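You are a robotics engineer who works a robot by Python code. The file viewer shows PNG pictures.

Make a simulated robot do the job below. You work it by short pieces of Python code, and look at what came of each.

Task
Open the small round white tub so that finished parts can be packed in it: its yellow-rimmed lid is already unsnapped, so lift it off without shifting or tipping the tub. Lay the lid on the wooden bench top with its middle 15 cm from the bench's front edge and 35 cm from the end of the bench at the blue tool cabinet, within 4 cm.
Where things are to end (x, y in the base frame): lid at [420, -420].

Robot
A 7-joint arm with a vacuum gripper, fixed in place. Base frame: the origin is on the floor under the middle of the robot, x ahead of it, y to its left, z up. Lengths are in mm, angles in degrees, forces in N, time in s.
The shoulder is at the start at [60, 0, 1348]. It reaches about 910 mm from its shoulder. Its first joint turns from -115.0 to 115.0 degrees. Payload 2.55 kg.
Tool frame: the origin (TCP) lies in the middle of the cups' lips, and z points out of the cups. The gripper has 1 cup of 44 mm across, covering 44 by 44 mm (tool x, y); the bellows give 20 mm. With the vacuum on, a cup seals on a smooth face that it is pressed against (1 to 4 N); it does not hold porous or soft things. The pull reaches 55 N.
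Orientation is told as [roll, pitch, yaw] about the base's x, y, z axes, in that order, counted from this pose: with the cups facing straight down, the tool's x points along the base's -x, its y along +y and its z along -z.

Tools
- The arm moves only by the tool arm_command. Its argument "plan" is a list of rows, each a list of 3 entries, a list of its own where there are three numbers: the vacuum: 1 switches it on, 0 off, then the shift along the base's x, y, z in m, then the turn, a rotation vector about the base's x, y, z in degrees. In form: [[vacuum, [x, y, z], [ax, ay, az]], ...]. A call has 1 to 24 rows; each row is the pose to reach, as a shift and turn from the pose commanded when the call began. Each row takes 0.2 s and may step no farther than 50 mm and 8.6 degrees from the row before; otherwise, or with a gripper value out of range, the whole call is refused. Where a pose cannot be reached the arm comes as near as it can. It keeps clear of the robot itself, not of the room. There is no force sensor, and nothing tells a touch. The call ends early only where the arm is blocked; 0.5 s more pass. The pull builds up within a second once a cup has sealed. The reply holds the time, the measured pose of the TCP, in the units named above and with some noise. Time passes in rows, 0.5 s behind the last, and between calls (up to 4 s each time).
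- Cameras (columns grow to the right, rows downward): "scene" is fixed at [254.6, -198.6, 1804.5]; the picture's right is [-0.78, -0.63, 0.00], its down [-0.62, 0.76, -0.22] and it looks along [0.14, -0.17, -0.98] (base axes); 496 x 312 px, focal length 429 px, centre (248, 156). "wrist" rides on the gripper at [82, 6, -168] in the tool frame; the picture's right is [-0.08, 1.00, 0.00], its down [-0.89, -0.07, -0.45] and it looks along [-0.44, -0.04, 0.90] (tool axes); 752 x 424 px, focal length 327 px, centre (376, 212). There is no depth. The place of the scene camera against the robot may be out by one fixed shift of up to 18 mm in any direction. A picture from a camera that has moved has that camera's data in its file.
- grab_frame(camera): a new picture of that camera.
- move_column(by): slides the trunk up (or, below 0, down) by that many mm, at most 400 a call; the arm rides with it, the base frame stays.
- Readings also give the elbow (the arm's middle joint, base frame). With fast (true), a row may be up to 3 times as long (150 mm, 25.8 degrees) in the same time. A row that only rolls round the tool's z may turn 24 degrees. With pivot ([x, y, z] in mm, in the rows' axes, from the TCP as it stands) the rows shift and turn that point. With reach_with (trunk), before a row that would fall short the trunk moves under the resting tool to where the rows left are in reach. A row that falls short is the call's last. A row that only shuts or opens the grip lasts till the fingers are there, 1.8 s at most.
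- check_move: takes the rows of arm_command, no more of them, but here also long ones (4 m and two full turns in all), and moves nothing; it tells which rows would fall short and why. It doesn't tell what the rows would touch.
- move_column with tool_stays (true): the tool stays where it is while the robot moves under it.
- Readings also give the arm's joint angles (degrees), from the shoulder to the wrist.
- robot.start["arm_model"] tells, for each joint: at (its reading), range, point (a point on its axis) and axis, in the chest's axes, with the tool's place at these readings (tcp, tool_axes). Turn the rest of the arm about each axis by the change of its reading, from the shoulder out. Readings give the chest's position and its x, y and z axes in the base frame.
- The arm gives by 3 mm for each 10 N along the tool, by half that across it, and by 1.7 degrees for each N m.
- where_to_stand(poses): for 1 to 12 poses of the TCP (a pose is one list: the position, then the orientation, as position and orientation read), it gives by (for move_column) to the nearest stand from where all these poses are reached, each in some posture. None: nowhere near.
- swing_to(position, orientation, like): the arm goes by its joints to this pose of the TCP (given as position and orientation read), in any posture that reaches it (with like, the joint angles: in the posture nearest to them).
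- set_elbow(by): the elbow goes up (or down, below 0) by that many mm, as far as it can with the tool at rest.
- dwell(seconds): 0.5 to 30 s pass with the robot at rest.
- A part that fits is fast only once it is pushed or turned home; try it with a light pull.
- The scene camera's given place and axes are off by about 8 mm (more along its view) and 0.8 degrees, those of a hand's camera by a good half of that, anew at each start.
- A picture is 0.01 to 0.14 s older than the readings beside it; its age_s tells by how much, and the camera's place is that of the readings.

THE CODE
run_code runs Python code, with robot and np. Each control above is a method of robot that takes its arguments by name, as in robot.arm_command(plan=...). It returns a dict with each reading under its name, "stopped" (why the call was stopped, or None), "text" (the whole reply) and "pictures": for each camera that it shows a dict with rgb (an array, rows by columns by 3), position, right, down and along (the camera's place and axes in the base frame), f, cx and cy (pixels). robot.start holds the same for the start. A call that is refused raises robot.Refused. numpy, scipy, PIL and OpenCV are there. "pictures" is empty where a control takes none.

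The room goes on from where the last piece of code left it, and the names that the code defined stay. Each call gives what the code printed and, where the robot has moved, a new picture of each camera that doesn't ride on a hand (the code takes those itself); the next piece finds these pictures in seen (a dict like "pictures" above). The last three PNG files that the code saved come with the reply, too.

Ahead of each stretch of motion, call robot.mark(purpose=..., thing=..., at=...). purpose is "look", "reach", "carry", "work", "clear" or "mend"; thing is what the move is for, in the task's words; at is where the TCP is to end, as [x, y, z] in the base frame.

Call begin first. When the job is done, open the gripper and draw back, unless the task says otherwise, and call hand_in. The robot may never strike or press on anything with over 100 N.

Request:
begin()

```text
The code runs in /workdir/runs/start0.
clock: 0.0
position: [83.4, -389.9, 1127.8]
orientation: [0.1, 0.0, 0.0]
joint angles: [86.7, 16.4, 13.8, 108.6, 0.0, 41.2, -86.6]
elbow: [68.6, -153.9, 1617.8]
trunk travel left (down, up): [-900.0, 90.0]
chest position: [-0.8, -0.2, 1347.0]
chest axes: [[1.0, -0.0002, 0.0006], [0.0002, 1.0, 0.0004], [-0.0006, -0.0004, 1.0]]
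at 0 s; pictures: scene
```

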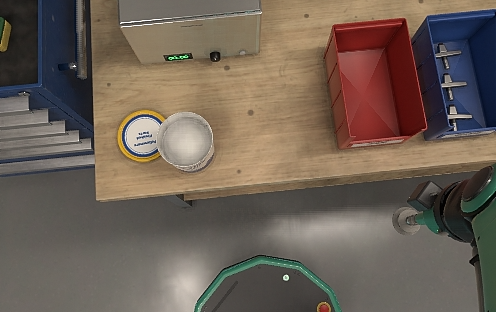

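```python
import numpy as np, cv2
from PIL import Image
print(robot.start.keys())
print(robot.start['text'])
print(robot.start['arm_model'])
s=robot.grab_frame(camera='scene'); w=robot.grab_frame(camera='wrist')
print(s.keys())
for r in (s,w):
    for k,p in r['pictures'].items():
        print(k,{a:b for a,b in p.items() if a!='rgb'})
ps=s['pictures']['scene']; pw=w['pictures']['wrist']
Image.fromarray(ps['rgb']).resize((496*3,312*3),Image.LANCZOS).save('s.png')
Image.fromarray(pw['rgb']).resize((752*2,424*2),Image.LANCZOS).save('w.png')
```

```text
dict_keys(['stopped', 'text', 'clock', 'position', 'orientation', 'joint angles', 'elbow', 'trunk travel left (down, up)', 'chest position', 'chest axes', 'pictures', 'arm_model'])
clock: 0.0
position: [83.4, -389.9, 1127.8]
orientation: [0.1, 0.0, 0.0]
joint angles: [86.7, 16.4, 13.8, 108.6, 0.0, 41.2, -86.6]
elbow: [68.6, -153.9, 1617.8]
trunk travel left (down, up): [-900.0, 90.0]
chest position: [-0.8, -0.2, 1347.0]
chest axes: [[1.0, -0.0002, 0.0006], [0.0002, 1.0, 0.0004], [-0.0006, -0.0004, 1.0]]
{'at': [86.66, 16.42, 13.77, 108.6, -0.01, 41.21, -86.64], 'range': [[-112.0, 112.0], [-18.0, 155.0], [-26.0, 95.0], [2.0, 147.0], [-164.0, 164.0], [-115.0, 55.0], [-172.0, 172.0]], 'point': [[60.8, 0.5, -99.8], [60.8, 0.5, 0.2], [63.5, -43.7, 150.7], [70.0, -153.2, 268.3], [75.4, -246.7, 215.8], [83.6, -388.2, 54.0], [83.5, -388.2, -16.0]], 'axis': [[-0.0006, -0.0004, -1.0], [0.9983, 0.0583, -0.0006], [0.9983, 0.0583, -0.0006], [0.9983, 0.0583, -0.0006], [0.0379, -0.658, -0.7521], [0.9983, 0.0584, -0.0007], [-0.0007, -0.0004, -1.0]], 'slides': [False, False, False, False, False, False, False], 'tcp': [83.4, -388.3, -219.0], 'tool_axes': [[-1.0, 0.0002, 0.0007], [0.0002, 1.0, -0.0004], [-0.0007, -0.0004, -1.0]]}
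dict_keys(['stopped', 'text', 'taken', 'pictures'])
scene {'position': array([ 254.6, -198.6, 1804.5]), 'right': array([-0.7761, -0.6306,  0.    ]), 'down': array([-0.6152,  0.7571, -0.2198]), 'along': array([ 0.1386, -0.1705, -0.9756]), 'f': 428.6, 'cx': 248.0, 'cy': 156.0, 'age_s': 0.11}
wrist {'position': array([-5.000e-01, -3.827e+02,  1.297e+03]), 'right': array([7.980e-02, 9.968e-01, 4.000e-04]), 'down': array([ 0.8923, -0.0717,  0.4458]), 'along': array([ 0.4444, -0.0353, -0.8951]), 'f': 326.8, 'cx': 376.0, 'cy': 212.0, 'age_s': 0.118}
at 0 s; pictures: s.png, w.png
```

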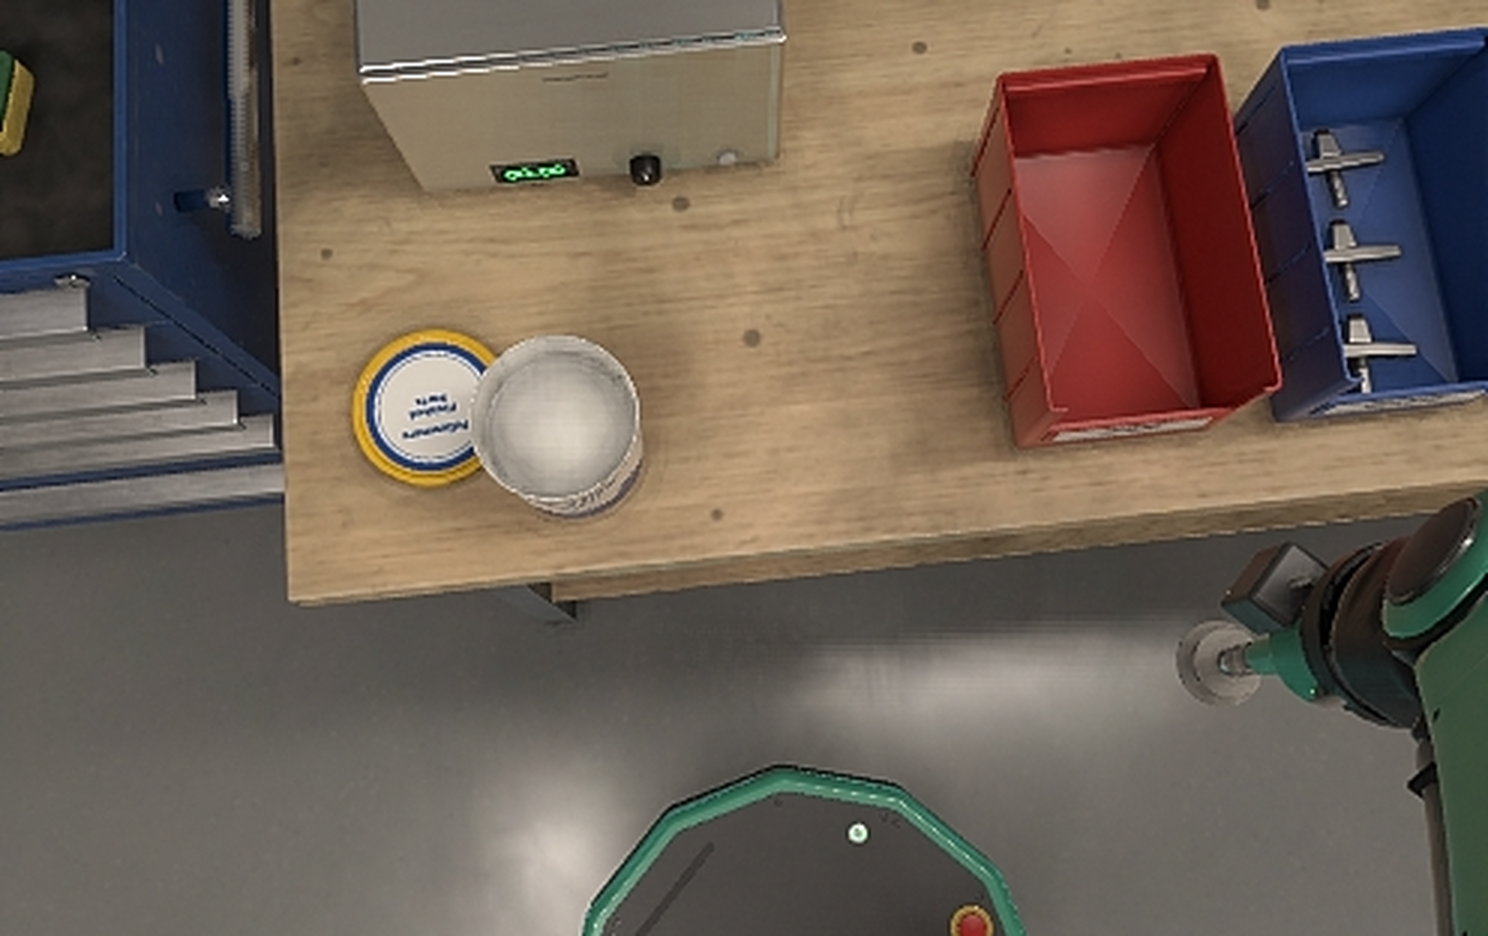

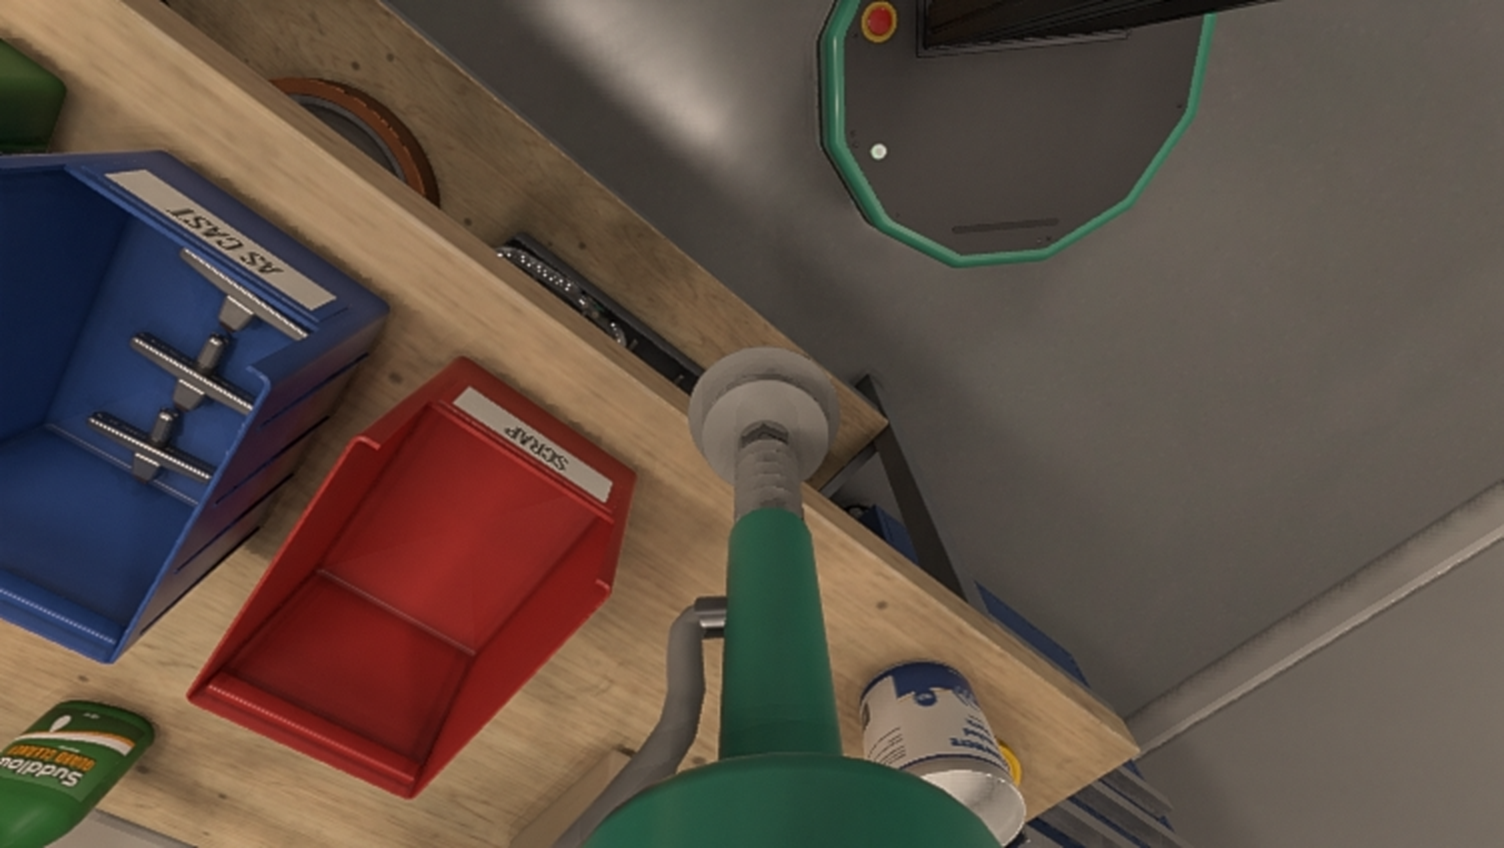

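```python
def ray(p,u,v):
    d=p['along']+p['right']*(u-p['cx'])/p['f']+p['down']*(v-p['cy'])/p['f']
    return p['position'].astype(float),d/np.linalg.norm(d)
def onz(p,u,v,z):
    o,d=ray(p,u,v); return o+d*(z-o[2])/d[2]
def proj(p,X):
    X=np.asarray(X,float)-p['position']
    z=X@p['along']
    return np.stack([p['cx']+p['f']*(X@p['right'])/z,p['cy']+p['f']*(X@p['down'])/z],-1)
def tri(*rs):
    A=np.zeros((3,3));b=np.zeros(3)
    for o,d in rs:
        M=np.eye(3)-np.outer(d,d);A+=M;b+=M@o
    X=np.linalg.solve(A,b)
    return X,[float(np.linalg.norm(np.cross(X-o,d))) for o,d in rs]
def avg(cam,n=6):
    L=[robot.grab_frame(camera=cam)['pictures'][cam] for i in range(n)]
    p=dict(L[-1]); p['rgb']=np.mean([l['rgb'].astype(float) for l in L],0).round().astype(np.uint8)
    for k in('position','right','down','along'): p[k]=np.mean([l[k] for l in L],0)
    return p
def crop(p,x0,y0,x1,y1,k,name):
    Image.fromarray(p['rgb'][y0:y1,x0:x1]).resize(((x1-x0)*k,(y1-y0)*k),Image.BICUBIC).save(name)
ps=avg('scene');pw=avg('wrist')
print('corner',tri(ray(ps,289/3,601/3),ray(pw,1140/2,750/2)))
print('knot',tri(ray(ps,716/3,514/3),ray(pw,882/2,605/2)))
print('red bin front-bottom-left',tri(ray(ps,1018/3,446/3),ray(pw,636/2,474/2)))
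print('red bin back top left',tri(ray(ps,1000/3,75/3),ray(pw,412/2,797/2)))
print('red bin back top right',tri(ray(ps,1215/3,56/3),ray(pw,189/2,697/2)))
print('green led',tri(ray(ps,857/3,833/3),ray(pw,879/2,151/2)))
crop(ps,85,85,245,215,8,'a.png'); crop(pw,400,290,600,424,7,'b.png')
```

```text
corner (array([571.16937115, -72.8211745 , 889.70553028]), [6.881822625371337, 6.881822625371423])
knot (array([ 376.13383953, -313.02099402,  889.98270322]), [6.596212763913689, 6.596212763913633])
red bin front-bottom-left (array([ 238.58188547, -492.42269794,  887.06402345]), [5.9513213727057765, 5.951321372705641])
red bin back top left (array([ 405.2880066 , -652.38598983, 1013.28867691]), [5.0088408623610325, 5.008840862360953])
red bin back top right (array([ 301.01979342, -759.19707386, 1011.53104438]), [3.3133845315908683, 3.313384531590728])
green led (array([  91.16568272, -207.85309112,  251.10852702]), [10.333201334426683, 10.333201334426741])
at 0 s; pictures: a.png, b.png
```

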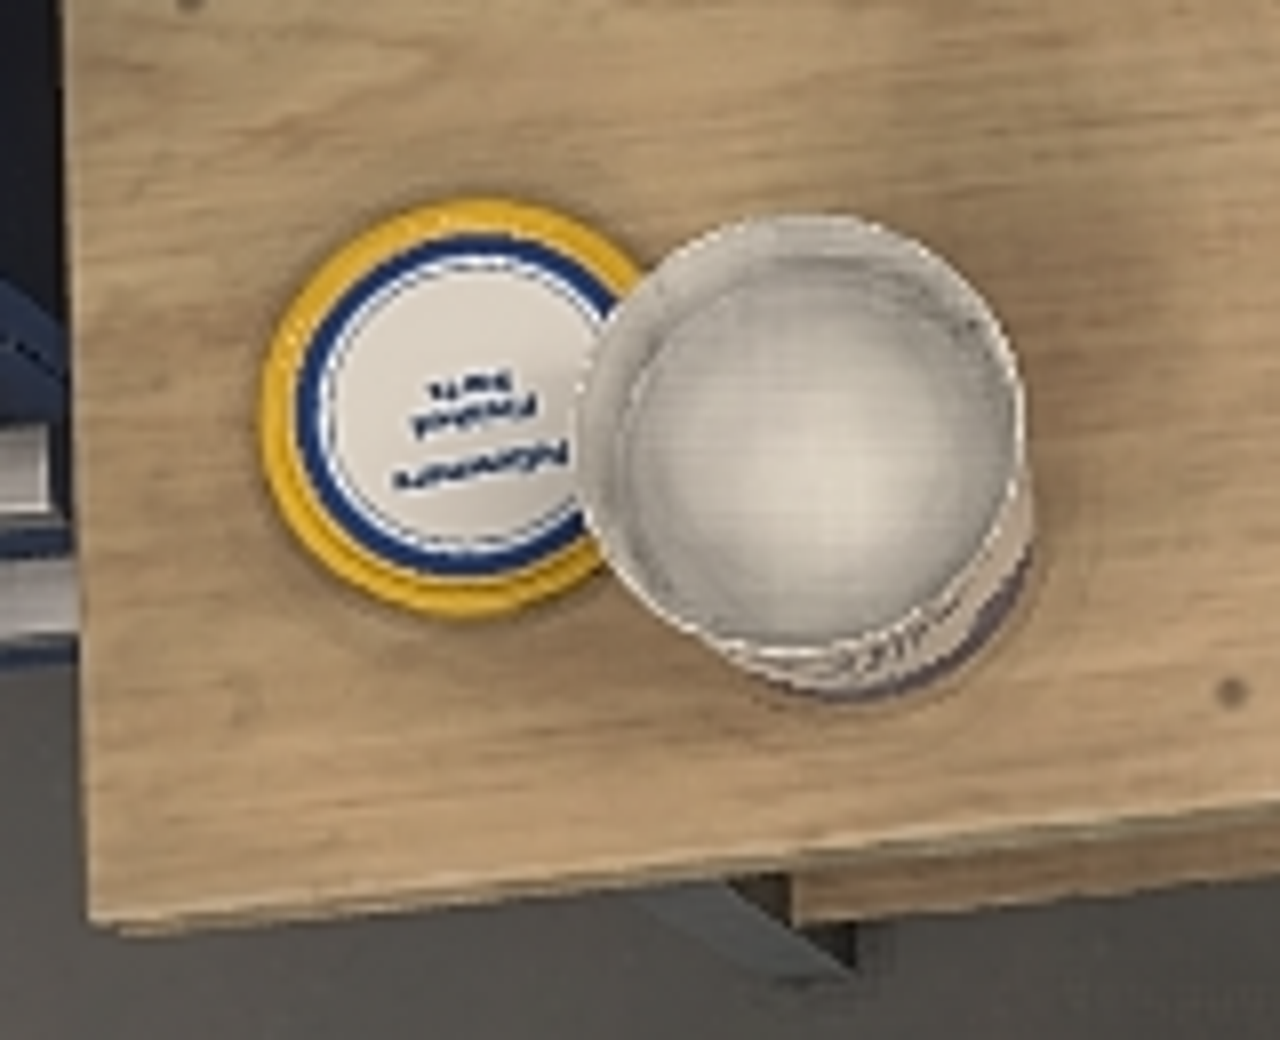

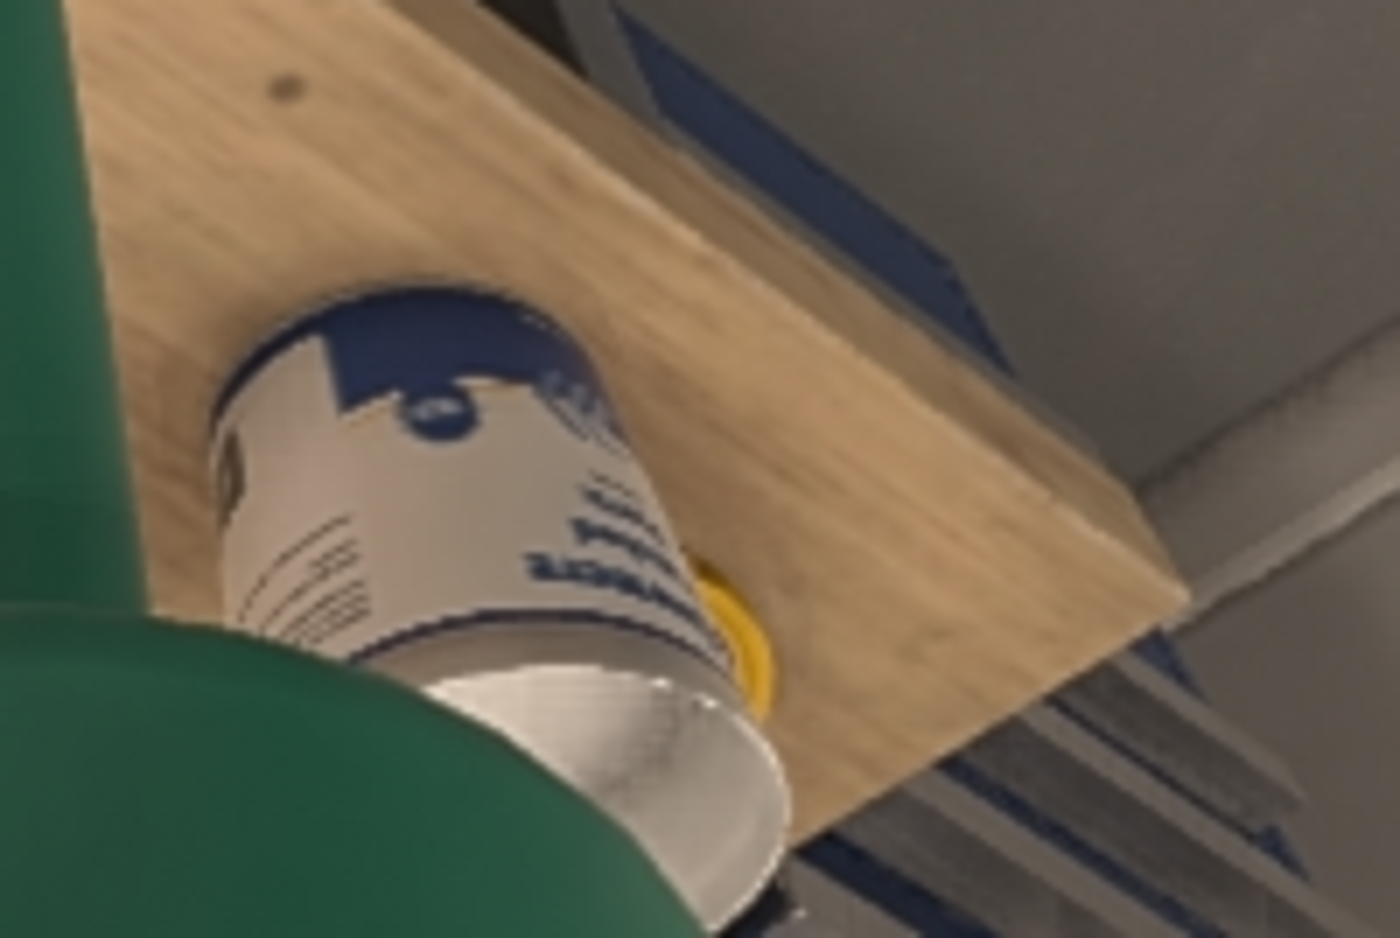

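```python
from scipy.optimize import least_squares
def cfit(P):
    P=np.array(P)[:,:2];c=P.mean(0)
    r=least_squares(lambda x:np.linalg.norm(P-x[:2],axis=1)-x[2],[*c,50]);return r.x.round(1),np.abs(r.fun).max().round(1)
A=lambda u,v:(85+u/8,85+v/8)
B=lambda u,v:(400+u/7,290+v/7)
lid=[(470,198),(380,218),(300,290),(262,380),(262,440),(300,540),(380,600),(460,618),(550,600),(600,568),(570,215),(635,268)]
rim=[(815,213),(700,235),(620,300),(575,420),(600,540),(680,625),(790,655),(900,630),(990,545),(1026,420),(990,295),(910,232)]
for z in (890,900):print('lid',z,cfit([onz(ps,*A(*q),z) for q in lid]))
for z in (980,1000,1010,1020,1040):
    print('rim',z,cfit([onz(ps,*A(*q),z) for q in rim]),cfit([onz(pw,*B(*q),z) for q in [(425,688),(500,668),(580,665),(660,680),(730,715),(775,765),(790,820),(770,880),(715,930)]]))
print('base',cfit([onz(pw,*B(*q),890) for q in [(210,430),(240,370),(320,308),(420,285),(510,300),(580,345)]]),cfit([onz(ps,*A(*q),890) for q in [(740,678),(840,703),(930,683),(1000,622),(1033,545)]]))
c=onz(ps,289/3,601/3,890); e1=onz(ps,1400/3,490/3,890); e2=onz(ps,272/3,10/3,890)
print(c,e1,e2)
u=(e1-c)/np.linalg.norm(e1-c);v=(e2-c)/np.linalg.norm(e2-c);print(u,v,u@v, c+350*u+150*v)
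print(proj(ps,[420,-420,890])*3)
im=cv2.resize(ps['rgb'],None,fx=3,fy=3,interpolation=cv2.INTER_CUBIC)
t=np.linspace(0,2*np.pi,50)
P=proj(ps,np.c_[420+60*np.cos(t),-420+60*np.sin(t),890+0*t])*3
cv2.polylines(im,[P.astype(np.int32)],True,(0,255,0),1)
Image.fromarray(im).save('s.png')
```

```text
lid 890 (array([ 592. , -249.7,   59.7]), np.float64(1.5))
lid 900 (array([ 588.3, -249.1,   59.1]), np.float64(1.5))
rim 980 (array([ 491.3, -291.4,   56.9]), np.float64(0.9)) (array([ 512.1, -271.1,   59.3]), np.float64(0.8))
rim 1000 (array([ 485.6, -289.2,   55.5]), np.float64(0.9)) (array([ 479.8, -278.1,   55.5]), np.float64(0.7))
rim 1010 (array([ 482.7, -288. ,   54.8]), np.float64(0.9)) (array([ 463.6, -281.6,   53.7]), np.float64(0.7))
rim 1020 (array([ 479.8, -286.9,   54.2]), np.float64(0.9)) (array([ 447.4, -285.1,   51.8]), np.float64(0.7))
rim 1040 (array([ 474.1, -284.7,   52.8]), np.float64(0.9)) (array([ 415.1, -292.2,   48.1]), np.float64(0.6))
base (array([ 487.3, -276.1,   49.2]), np.float64(0.7)) (array([ 491.8, -290.4,   52.7]), np.float64(0.3))
[574.84229098 -78.63738825 890.        ] [   4.45814888 -646.12974802  890.        ] [ 909.54202724 -411.29159281  890.        ]
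[-0.70890152 -0.70530747  0.        ] [ 0.70927083 -0.70493609  0.        ] -0.005606478288256821 [ 433.11738245 -431.23541729  890.        ]
[759.17805327 375.74214656]
at 0 s; pictures: s.png
```

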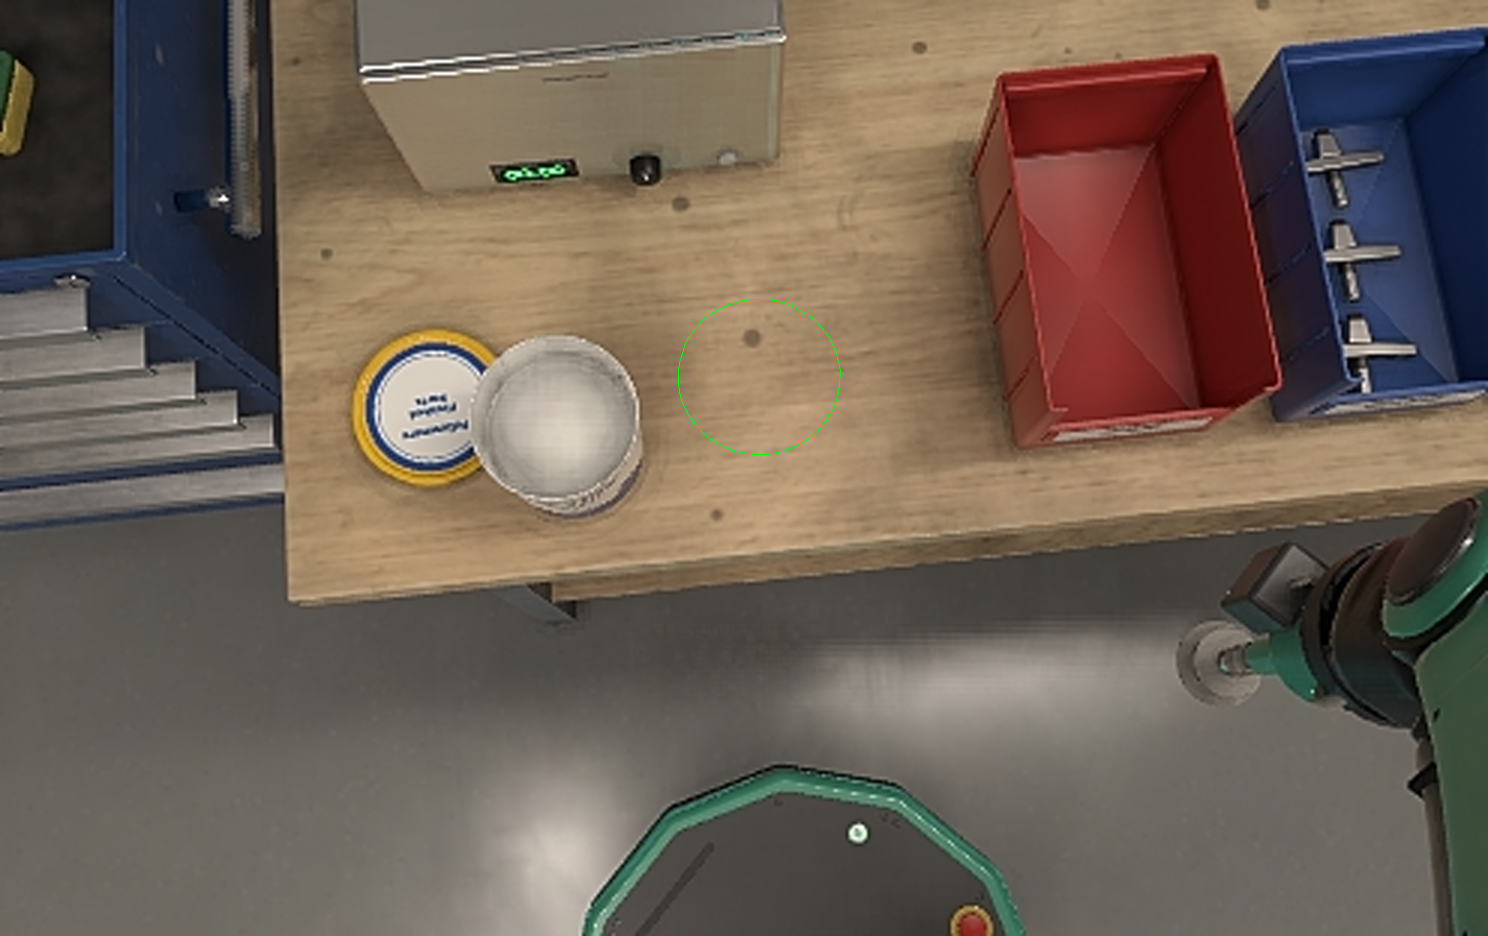

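```python
for nm,(b,tp) in dict(L=((425,190),(360,75)),R=((778,160),(785,38))).items():
    X=onz(ps,b[0]/3,b[1]/3,890)
    print(nm,X.round(),tri((X,np.array([0,0,1.])),ray(ps,tp[0]/3,tp[1]/3)))
print('knob',onz(ps,645/3,170/3,920))
cmd=np.array([83.4,-389.9,1127.8]); cyaw=0.
def ease(n):
    t=np.arange(1,n+1)/n; return 0.5*(t*t*(3-2*t))+0.5*(t-np.sin(2*np.pi*t)/(2*np.pi))*0+0.5*t*0+0.5*(t*t*(3-2*t))
def rows(P,Y,vac):
    V=vac if hasattr(vac,'__len__') else [vac]*len(P)
    return [[int(v),[float(a) for a in (np.array(p)-cmd)/1000],[0.,0.,float(y-cyaw)]] for p,y,v in zip(P,Y,V)]
def run(P,Y,vac):
    global cmd,cyaw
    r=robot.arm_command(plan=rows(P,Y,vac)); print(r['text'])
    cmd=np.array(P[-1],float);cyaw=Y[-1]; return r
def bez(C,s):
    C=[np.array(c,float) for c in C]
    t=np.linspace(0,1,400)[:,None]; Q=[c+0*t for c in C]
    while len(Q)>1: Q=[(1-t)*a+t*b for a,b in zip(Q[:-1],Q[1:])]
    Q=Q[0];L=np.r_[0,np.cumsum(np.linalg.norm(np.diff(Q,axis=0),axis=1))]
    return np.stack([np.interp(s*L[-1],L,Q[:,i]) for i in range(3)],1)
s=ease(18)
P=bez([cmd,[400,-290,1128],[588,-240,1110],[588,-240,1030]],s);Y=80*s
print(np.c_[P,Y].round(), np.linalg.norm(np.diff(P,axis=0),axis=1).max())
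print(robot.check_move(plan=rows(P,Y,0))['text'])
print(robot.check_move(plan=rows([[588,-240,1030],[588,-240,885],[610,-230,1040],[420,-420,1040],[420,-420,885]],[80]*5,0))['text'])
```

```text
L [ 712. -374.  890.] (array([ 712.0020519 , -373.64985931, 1060.34736503]), [0.09883241996842178, 0.0988324199683689])
R [ 518. -564.  890.] (array([ 517.59431466, -563.76959301, 1062.20604906]), [0.022504404555428886, 0.022504404555397765])
knob [ 580.72878978 -483.09736156  920.        ]
[[ 8.800e+01 -3.880e+02  1.128e+03  1.000e+00]
 [ 1.020e+02 -3.840e+02  1.128e+03  3.000e+00]
 [ 1.230e+02 -3.770e+02  1.128e+03  6.000e+00]
 [ 1.510e+02 -3.690e+02  1.128e+03  1.000e+01]
 [ 1.840e+02 -3.580e+02  1.127e+03  1.500e+01]
 [ 2.220e+02 -3.470e+02  1.126e+03  2.100e+01]
 [ 2.630e+02 -3.340e+02  1.125e+03  2.700e+01]
 [ 3.070e+02 -3.210e+02  1.123e+03  3.300e+01]
 [ 3.510e+02 -3.080e+02  1.121e+03  4.000e+01]
 [ 3.950e+02 -2.950e+02  1.117e+03  4.700e+01]
 [ 4.390e+02 -2.820e+02  1.111e+03  5.300e+01]
 [ 4.790e+02 -2.700e+02  1.104e+03  5.900e+01]
 [ 5.160e+02 -2.600e+02  1.095e+03  6.500e+01]
 [ 5.480e+02 -2.510e+02  1.082e+03  7.000e+01]
 [ 5.710e+02 -2.450e+02  1.066e+03  7.400e+01]
 [ 5.840e+02 -2.410e+02  1.049e+03  7.700e+01]
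 [ 5.880e+02 -2.400e+02  1.035e+03  7.900e+01]
 [ 5.880e+02 -2.400e+02  1.030e+03  8.000e+01]] 46.49161568038897
would fall short: row 15 (row 15: joint 6 at its end (1 is at the shoulder); short by 9.0 mm and 1.0 degrees; another posture of the arm reaches the last pose; with reach_with the robot looks for a place from which the rows are in reach)
would fall short: row 3, 4 (row 3: joint 6 at its end (1 is at the shoulder); short by 43.0 mm and 0.0 degrees; another posture of the arm reaches the last pose; with reach_with the robot looks for a place from which the rows are in reach)
at 0 s; pictures: scene
```

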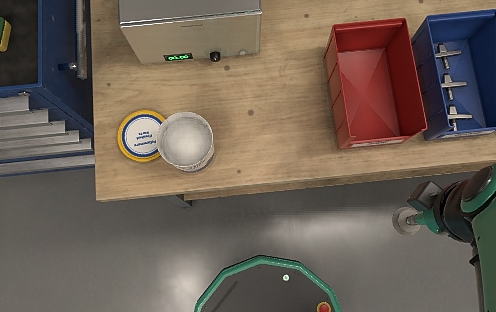

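```python
print(robot.where_to_stand(poses=[[588,-240,1030,0,0,80],[588,-240,885,0,0,80],[605,-235,1040,0,0,80],[420,-420,1040,0,0,80],[420,-420,885,0,0,80]])['text'])
am=robot.start['arm_model']
from scipy.spatial.transform import Rotation as R
def fk(q,ch=np.array([-0.8,-0.2,1347.])):
    Rm=np.eye(3);t=np.zeros(3);pts=[]
    for i in range(7):
        p=np.array(am['point'][i]);pts.append(Rm@p+t+ch)
        Ri=R.from_rotvec(np.array(am['axis'][i])*np.radians(q[i]-am['at'][i])).as_matrix()
        t=Rm@(p-Ri@p)+t;Rm=Rm@Ri
    return Rm@np.array(am['tcp'])+t+ch,Rm@np.array(am['tool_axes']).T,pts
for z in (1100,1080,1060,1040,1020,1000,950):
    print(z,robot.check_move(plan=rows([[588,-240,z]],[80],0))['text'])
# planar feasibility
lo=np.array([r[0] for r in am['range']]);hi=np.array([r[1] for r in am['range']])
def ik(X,yaw,dz=0,q0=None):
    T=R.from_euler('z',yaw,degrees=True).as_matrix()@np.diag([-1,1,-1.])
    q0=np.array(am['at']) if q0 is None else q0
    def f(q):
        p,M,_=fk(q,np.array([-0.8,-0.2,1347.+dz]))
        return np.r_[p-X,R.from_matrix(M@T.T).as_rotvec()*500,(q-q0)*0.005]
    r=least_squares(f,q0,bounds=(lo,hi));return r.x.round(1),np.linalg.norm(r.fun[:6]).round(1)
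for dz in (0,60,90):
  for X in ([588,-240,1060],[588,-240,1030],[588,-240,890],[420,-420,1050]): print(dz,X,ik(np.array(X),80,dz))
```

```text
by: None
1100 would fall short: row 1 (row 1: joint 6 at its end (1 is at the shoulder); short by 48.0 mm and 7.0 degrees; no clear posture reaches the last pose from here; it does with the tool turned by [-3.0, -15.0, 0.0] degrees about the base axes; with reach_with the robot looks for a place from which the rows are in reach)
1080 would fall short: row 1 (row 1: joint 3, 6 at its end (1 is at the shoulder); short by 25.0 mm and 4.0 degrees; the last pose is in reach with the trunk moved by 50.0 mm; with reach_with the robot looks for a place from which the rows are in reach)
1060 would fall short: row 1 (row 1: joint 6 at its end (1 is at the shoulder); short by 18.0 mm and 3.0 degrees; the last pose is in reach with the trunk moved by 50.0 mm; with reach_with the robot looks for a place from which the rows are in reach)
1040 every row is in reach
1020 every row is in reach
1000 every row is in reach
950 every row is in reach
0 [588, -240, 1060] (array([  24.5,   65.5,  -12.8,   71.6,    0. ,   55. , -104.5]), np.float64(9.1))
0 [588, -240, 1030] (array([  24.5,   70.2,  -12.8,   67.5,    0. ,   55. , -104.5]), np.float64(1.1))
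0 [588, -240, 890] (array([  24.5,   85. ,   -0.5,   45.9,    0. ,   49.7, -104.5]), np.float64(0.0))
0 [420, -420, 1050] (array([ 4.940e+01,  5.460e+01,  4.700e+00,  6.830e+01,  1.000e-01,
        5.240e+01, -1.295e+02]), np.float64(0.0))
60 [588, -240, 1060] (array([  24.5,   67.1,    1.8,   57.2,    0. ,   53.8, -104.5]), np.float64(0.0))
60 [588, -240, 1030] (array([  24.5,   71.2,    1.7,   55.1,    0. ,   52. , -104.5]), np.float64(0.0))
60 [588, -240, 890] (array([  24.5,  101.5,   -6.3,   32. ,    0. ,   52.8, -104.5]), np.float64(0.0))
60 [420, -420, 1050] (array([ 4.940e+01,  6.150e+01,  5.600e+00,  6.550e+01,  1.000e-01,
        4.750e+01, -1.295e+02]), np.float64(0.0))
90 [588, -240, 1060] (array([  24.5,   71.2,    1.7,   55.1,    0. ,   52. , -104.5]), np.float64(0.0))
90 [588, -240, 1030] (array([  24.5,   75.8,    1.3,   52.3,    0. ,   50.6, -104.5]), np.float64(0.0))
90 [588, -240, 890] (array([  24.5,  112.5,  -12.8,   25. ,    0. ,   55. , -104.5]), np.float64(5.7))
90 [420, -420, 1050] (array([ 4.940e+01,  6.550e+01,  5.600e+00,  6.340e+01,  1.000e-01,
        4.550e+01, -1.295e+02]), np.float64(0.0))
at 0 s; pictures: scene
```

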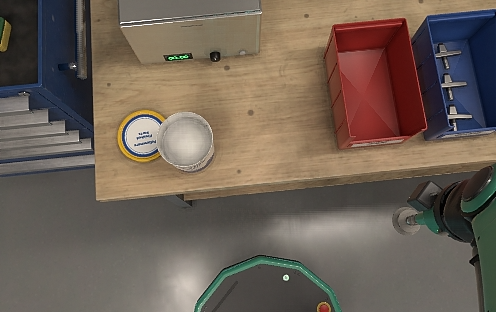

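```python
for X in ([588,-240,885],[604,-234,1045]): print(ik(np.array(X),80,50))
robot.mark(purpose='reach',thing='yellow-rimmed lid',at=[588,-240,1020])
r=robot.move_column(by=50); print(r['text'])
cmd=np.array(r['position'],float)
s=ease(18)
P=bez([cmd,[400,-290,1160],[588,-240,1110],[588,-240,1020]],s);Y=80*s
c=robot.check_move(plan=rows(P,Y,0))['text'];print(c)
if 'every row is in reach' in c:
    r=run(P,Y,0)
    pw1=avg('wrist');print({a:b for a,b in pw1.items() if a!='rgb'})
    crop(pw1,0,0,752,424,2,'w.png')
```

```text
(array([  24.5,   99.6,   -5.5,   33.8,    0. ,   52.1, -104.5]), np.float64(0.0))
(array([  23.3,   76.9,  -12.8,   60.7,    0. ,   55. , -103.3]), np.float64(2.4))
clock: 1.2
position: [82.2, -388.9, 1176.9]
orientation: [0.2, -0.1, 0.0]
joint angles: [86.7, 16.5, 13.7, 108.7, 0.1, 41.1, -86.7]
elbow: [67.3, -153.3, 1667.4]
trunk travel left (down, up): [-950.0, 40.0]
chest position: [-1.3, -0.1, 1398.6]
chest axes: [[1.0, 0.0, 0.0006], [0.0, 1.0, 0.0005], [-0.0006, -0.0005, 1.0]]
every row is in reach
clock: 6.0
position: [588.1, -238.8, 1020.7]
orientation: [0.1, -0.3, 80.1]
joint angles: [24.5, 68.8, 5.9, 53.2, 0.2, 52.1, -104.7]
elbow: [341.5, -128.3, 1462.9]
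joints allow a turn about the tool's z of: [270.0, -60.0]
trunk travel left (down, up): [-950.0, 40.0]
chest position: [1.0, -0.4, 1397.9]
chest axes: [[1.0, 0.0, -0.0015], [0.0, 1.0, 0.0], [0.0015, 0.0, 1.0]]
{'position': array([ 567.1, -320.4, 1188.3]), 'right': array([-0.9685,  0.249 ,  0.0031]), 'down': array([0.224 , 0.8657, 0.4476]), 'along': array([ 0.1088,  0.4343, -0.8942]), 'f': 326.8, 'cx': 376.0, 'cy': 212.0, 'age_s': 0.108}
at 6 s; pictures: scene, w.png
```

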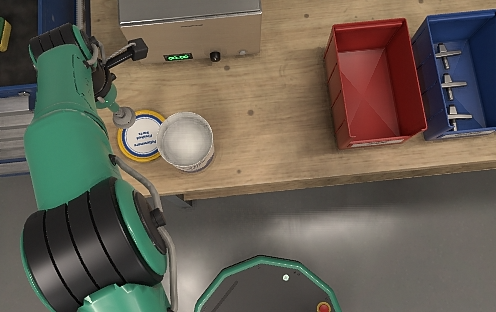

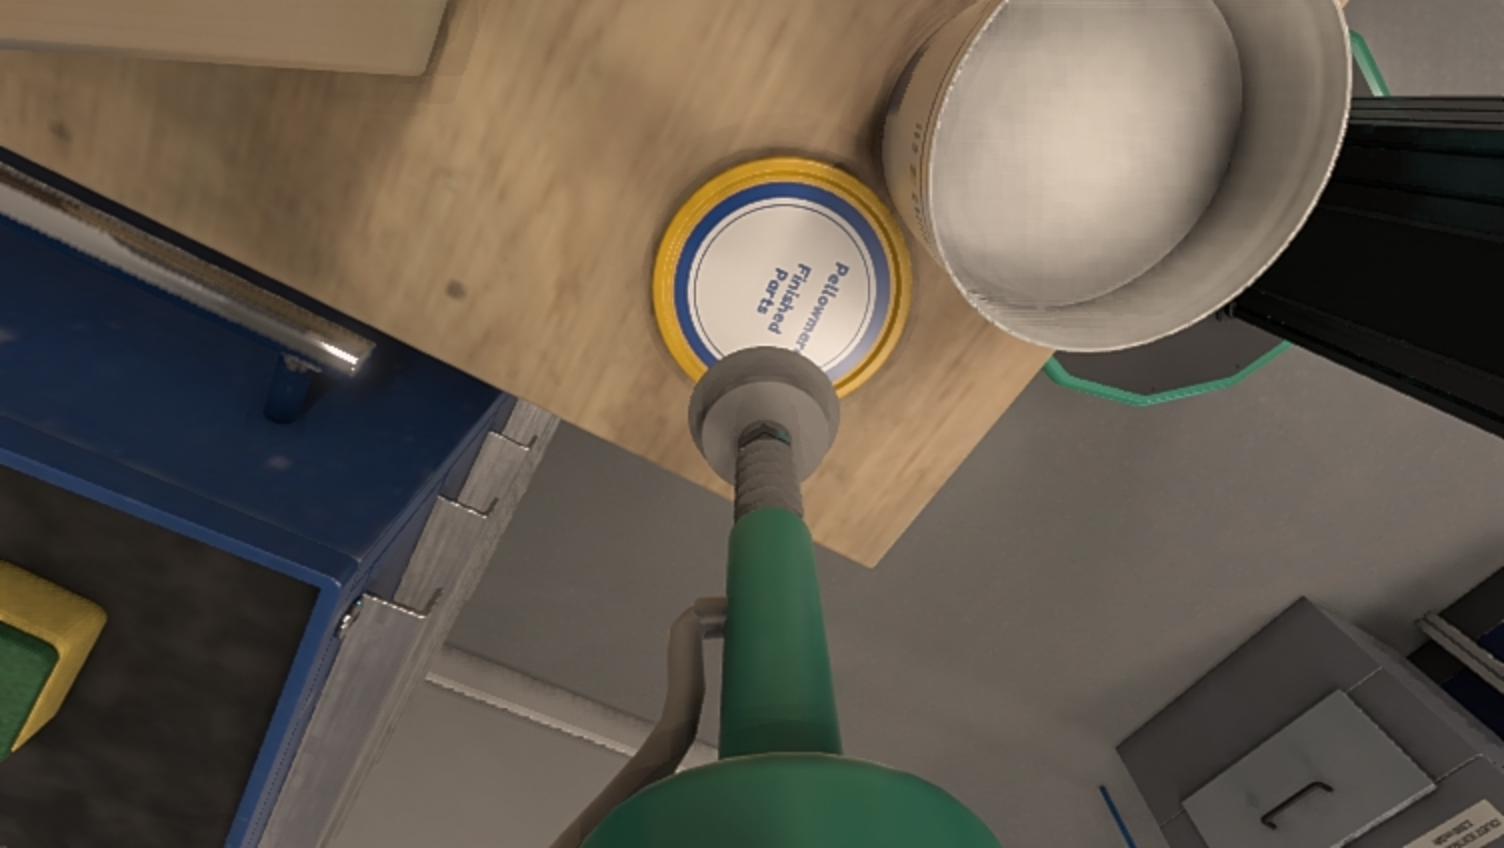

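```python
ps1=avg('scene')
W=lambda u,v:(u/2,v/2)
print('corner w-w',tri(ray(pw,*B(1190,598)),ray(pw1,*W(873,568))))
print('corner s-w1',tri(ray(ps,*A(90,920)),ray(pw1,*W(873,568))))
print('knot s-w1',tri(ray(ps,326/3,254/3),ray(pw1,*W(456,289))))
print('tcp in wrist',proj(pw1,r['position'])*2,'in scene',proj(ps1,r['position']))
def yellow_edge(p,box):
    x0,y0,x1,y1=box;k=4
    im=cv2.resize(p['rgb'][y0:y1,x0:x1],None,fx=k,fy=k,interpolation=cv2.INTER_CUBIC)
    h=cv2.cvtColor(im,cv2.COLOR_RGB2HSV)
    m=((h[...,0]>15)&(h[...,0]<32)&(h[...,1]>165)&(h[...,2]>110)).astype(np.uint8)
    cs,_=cv2.findContours(m,cv2.RETR_EXTERNAL,cv2.CHAIN_APPROX_NONE)
    c=max(cs,key=len); hull=cv2.convexHull(c)[:,0]
    return (hull+0.5)/k+[x0,y0]
E1=yellow_edge(pw1,(315,65,470,215));E0=yellow_edge(ps,(110,100,175,170))
def rfit(P):
    P=np.array(P)[:,:2];c=P.mean(0)
    r=least_squares(lambda x:np.linalg.norm(P-x[:2],axis=1)-x[2],[*c,50],loss='cauchy',f_scale=0.5);return r.x.round(1)
for z in (880,890,900,910):
    print(z,rfit([onz(pw1,*q,z) for q in E1]),rfit([onz(ps,*q,z) for q in E0]))
rim1=[(1005,0),(960,65),(932,140),(930,200),(945,265),(980,312),(1040,345),(1100,351),(1170,335),(1240,293),(1300,225),(1340,140),(1351,70),(1342,10)]
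for z in (990,1000,1005,1010):print('rim',z,cfit([onz(pw1,*W(*q),z) for q in rim1]))
print('base',cfit([onz(pw1,*W(*q),890) for q in [(935,35),(900,80),(884,130),(885,180),(905,230)]]))
crop(pw1,300,50,500,250,6,'a.png');crop(ps1,80,70,200,180,9,'b.png')
```

```text
corner w-w (array([559.3262183 , -72.46453949, 895.55955835]), [0.6210655752765076, 0.6210655752766089])
corner s-w1 (array([563.4155906 , -84.11560532, 912.27100205]), [4.463622294814902, 4.463622294814779])
knot s-w1 (array([ 702.15767328, -283.24002292,  937.49168211]), [7.014081982550893, 7.014081982551056])
tcp in wrist [750.11973577 425.1405761 ] in scene [125.62898869 122.80993512]
880 [ 574.  -236.3   60.2] [ 595.7 -249.9   60.8]
890 [ 574.  -237.    59.8] [ 592.  -249.3   60.2]
900 [ 573.6 -241.7   56.3] [ 588.3 -248.8   59.5]
910 [ 573.6 -242.6   55.8] [ 584.6 -248.2   58.9]
rim 990 (array([ 466.3, -277.9,   57.3]), np.float64(0.4))
rim 1000 (array([ 471.4, -280. ,   54.4]), np.float64(0.4))
rim 1005 (array([ 473.9, -281.1,   53. ]), np.float64(0.3))
rim 1010 (array([ 476.5, -282.2,   51.5]), np.float64(0.3))
base (array([ 465.3, -276.3,   53.8]), np.float64(0.4))
at 6 s; pictures: a.png, b.png
```

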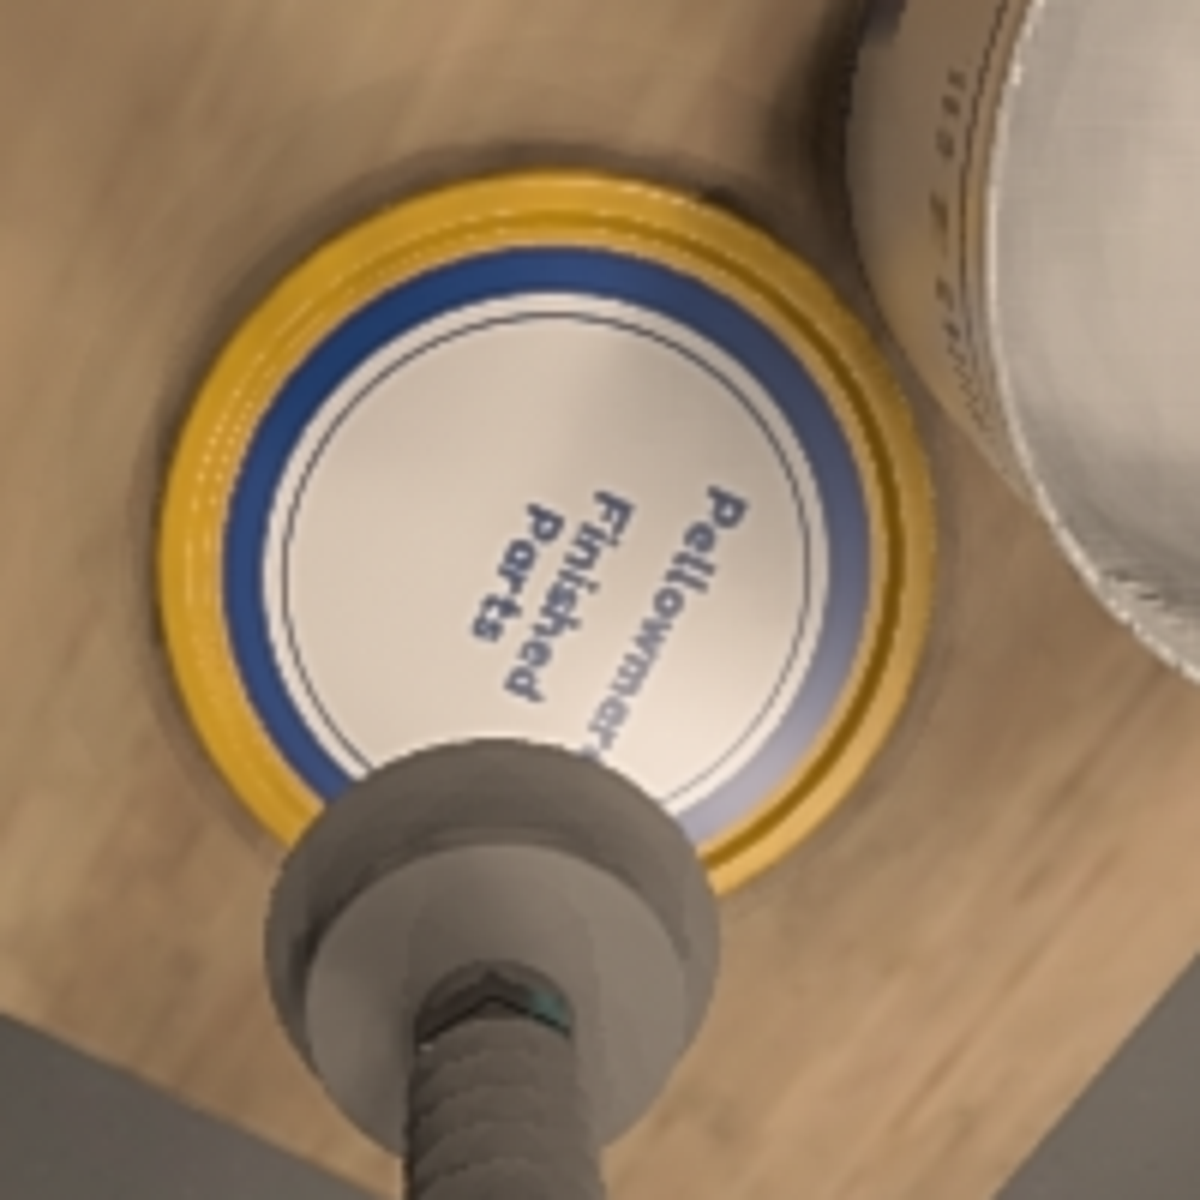

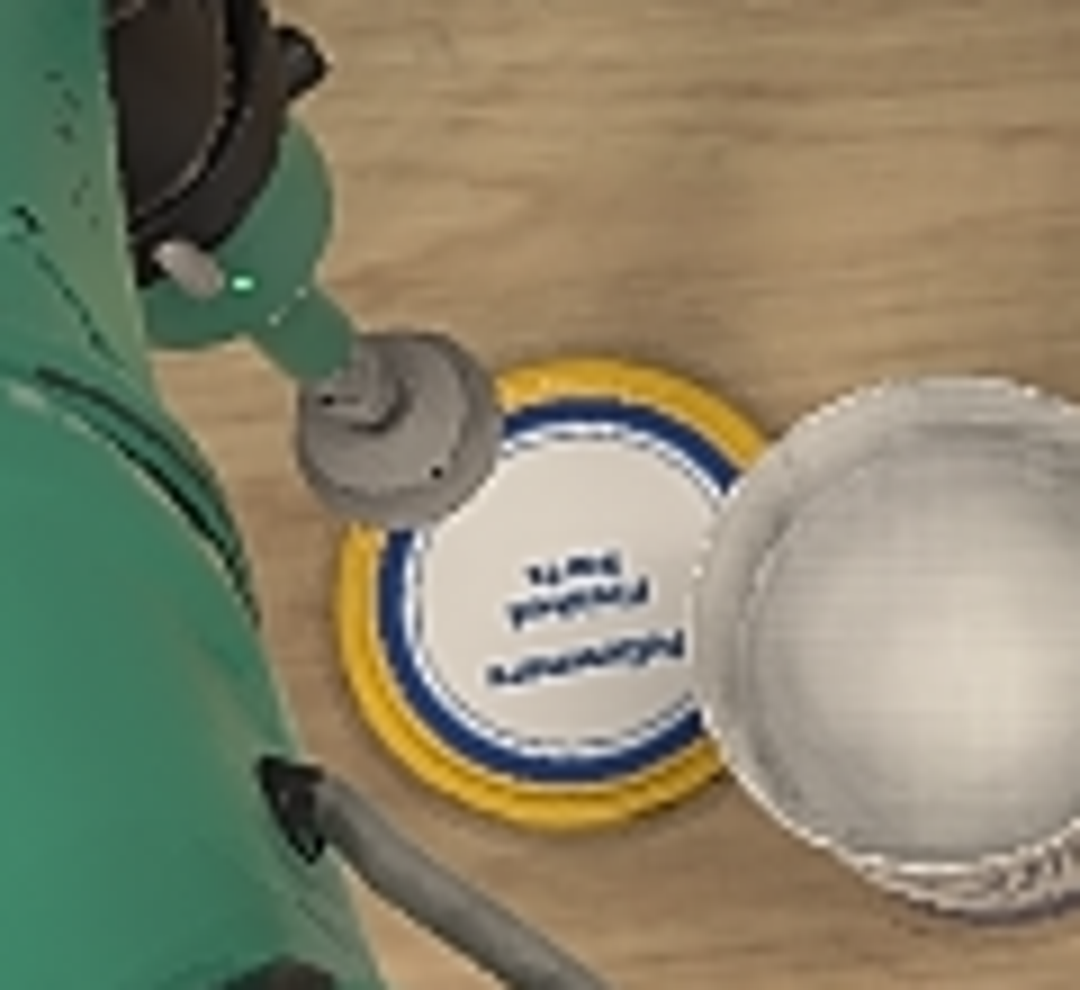

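```python
def sub_edge(p,c,rs,angs,fn):
    # radial search for the strongest rise of fn
    from scipy.ndimage import map_coordinates,gaussian_filter1d
    g=fn(p['rgb'].astype(float));out=[]
    for a in np.radians(angs):
        rr=np.arange(rs[0],rs[1],0.1);u=c[0]+rr*np.cos(a);v=c[1]+rr*np.sin(a)
        d=gaussian_filter1d(map_coordinates(g,[v-.5,u-.5],order=3),4,order=1);i=d.argmax();out.append((u[i],v[i]))
    return np.array(out)
yb=lambda I:I[...,0]-I[...,2]
lum=lambda I:I.mean(2)
# inner edge of blue ring (white->blue)
Ls=sub_edge(ps,(143.4,135.5),(16,21),np.arange(60,301,12),lambda I:-lum(I))
Lw1=sub_edge(pw1,(391,145),(44.5,50),np.arange(140,400,10),lambda I:-lum(I))
C2=lambda u,v:(300+u/6,50+v/6)
cupw=[C2(*q) for q in [(265,950),(280,865),(325,805),(400,757),(495,737),(590,755),(665,805),(705,870),(720,945)]]
D=lambda u,v:(80+u/9,70+v/9)
cups1=[D(*q) for q in [(410,330),(470,355),(502,420),(480,490),(400,528),(325,500),(296,440)]]
crop(ps,380,190,440,250,14,'a.png')
im=cv2.resize(pw1['rgb'][50:250,300:500],None,fx=5,fy=5,interpolation=cv2.INTER_CUBIC)
for q in list(Lw1)+cupw: cv2.circle(im,(int((q[0]-300)*5),int((q[1]-50)*5)),3,(255,0,0),-1)
Image.fromarray(im).save('b.png')
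print(cfit([onz(ps,*q,900) for q in Ls]),cfit([onz(pw1,*q,900) for q in Lw1]))
```

```text
(array([ 588.5, -249.3,   42.7]), np.float64(0.8)) (array([ 573.2, -239.2,   42.1]), np.float64(0.3))
at 6 s; pictures: a.png, b.png
```

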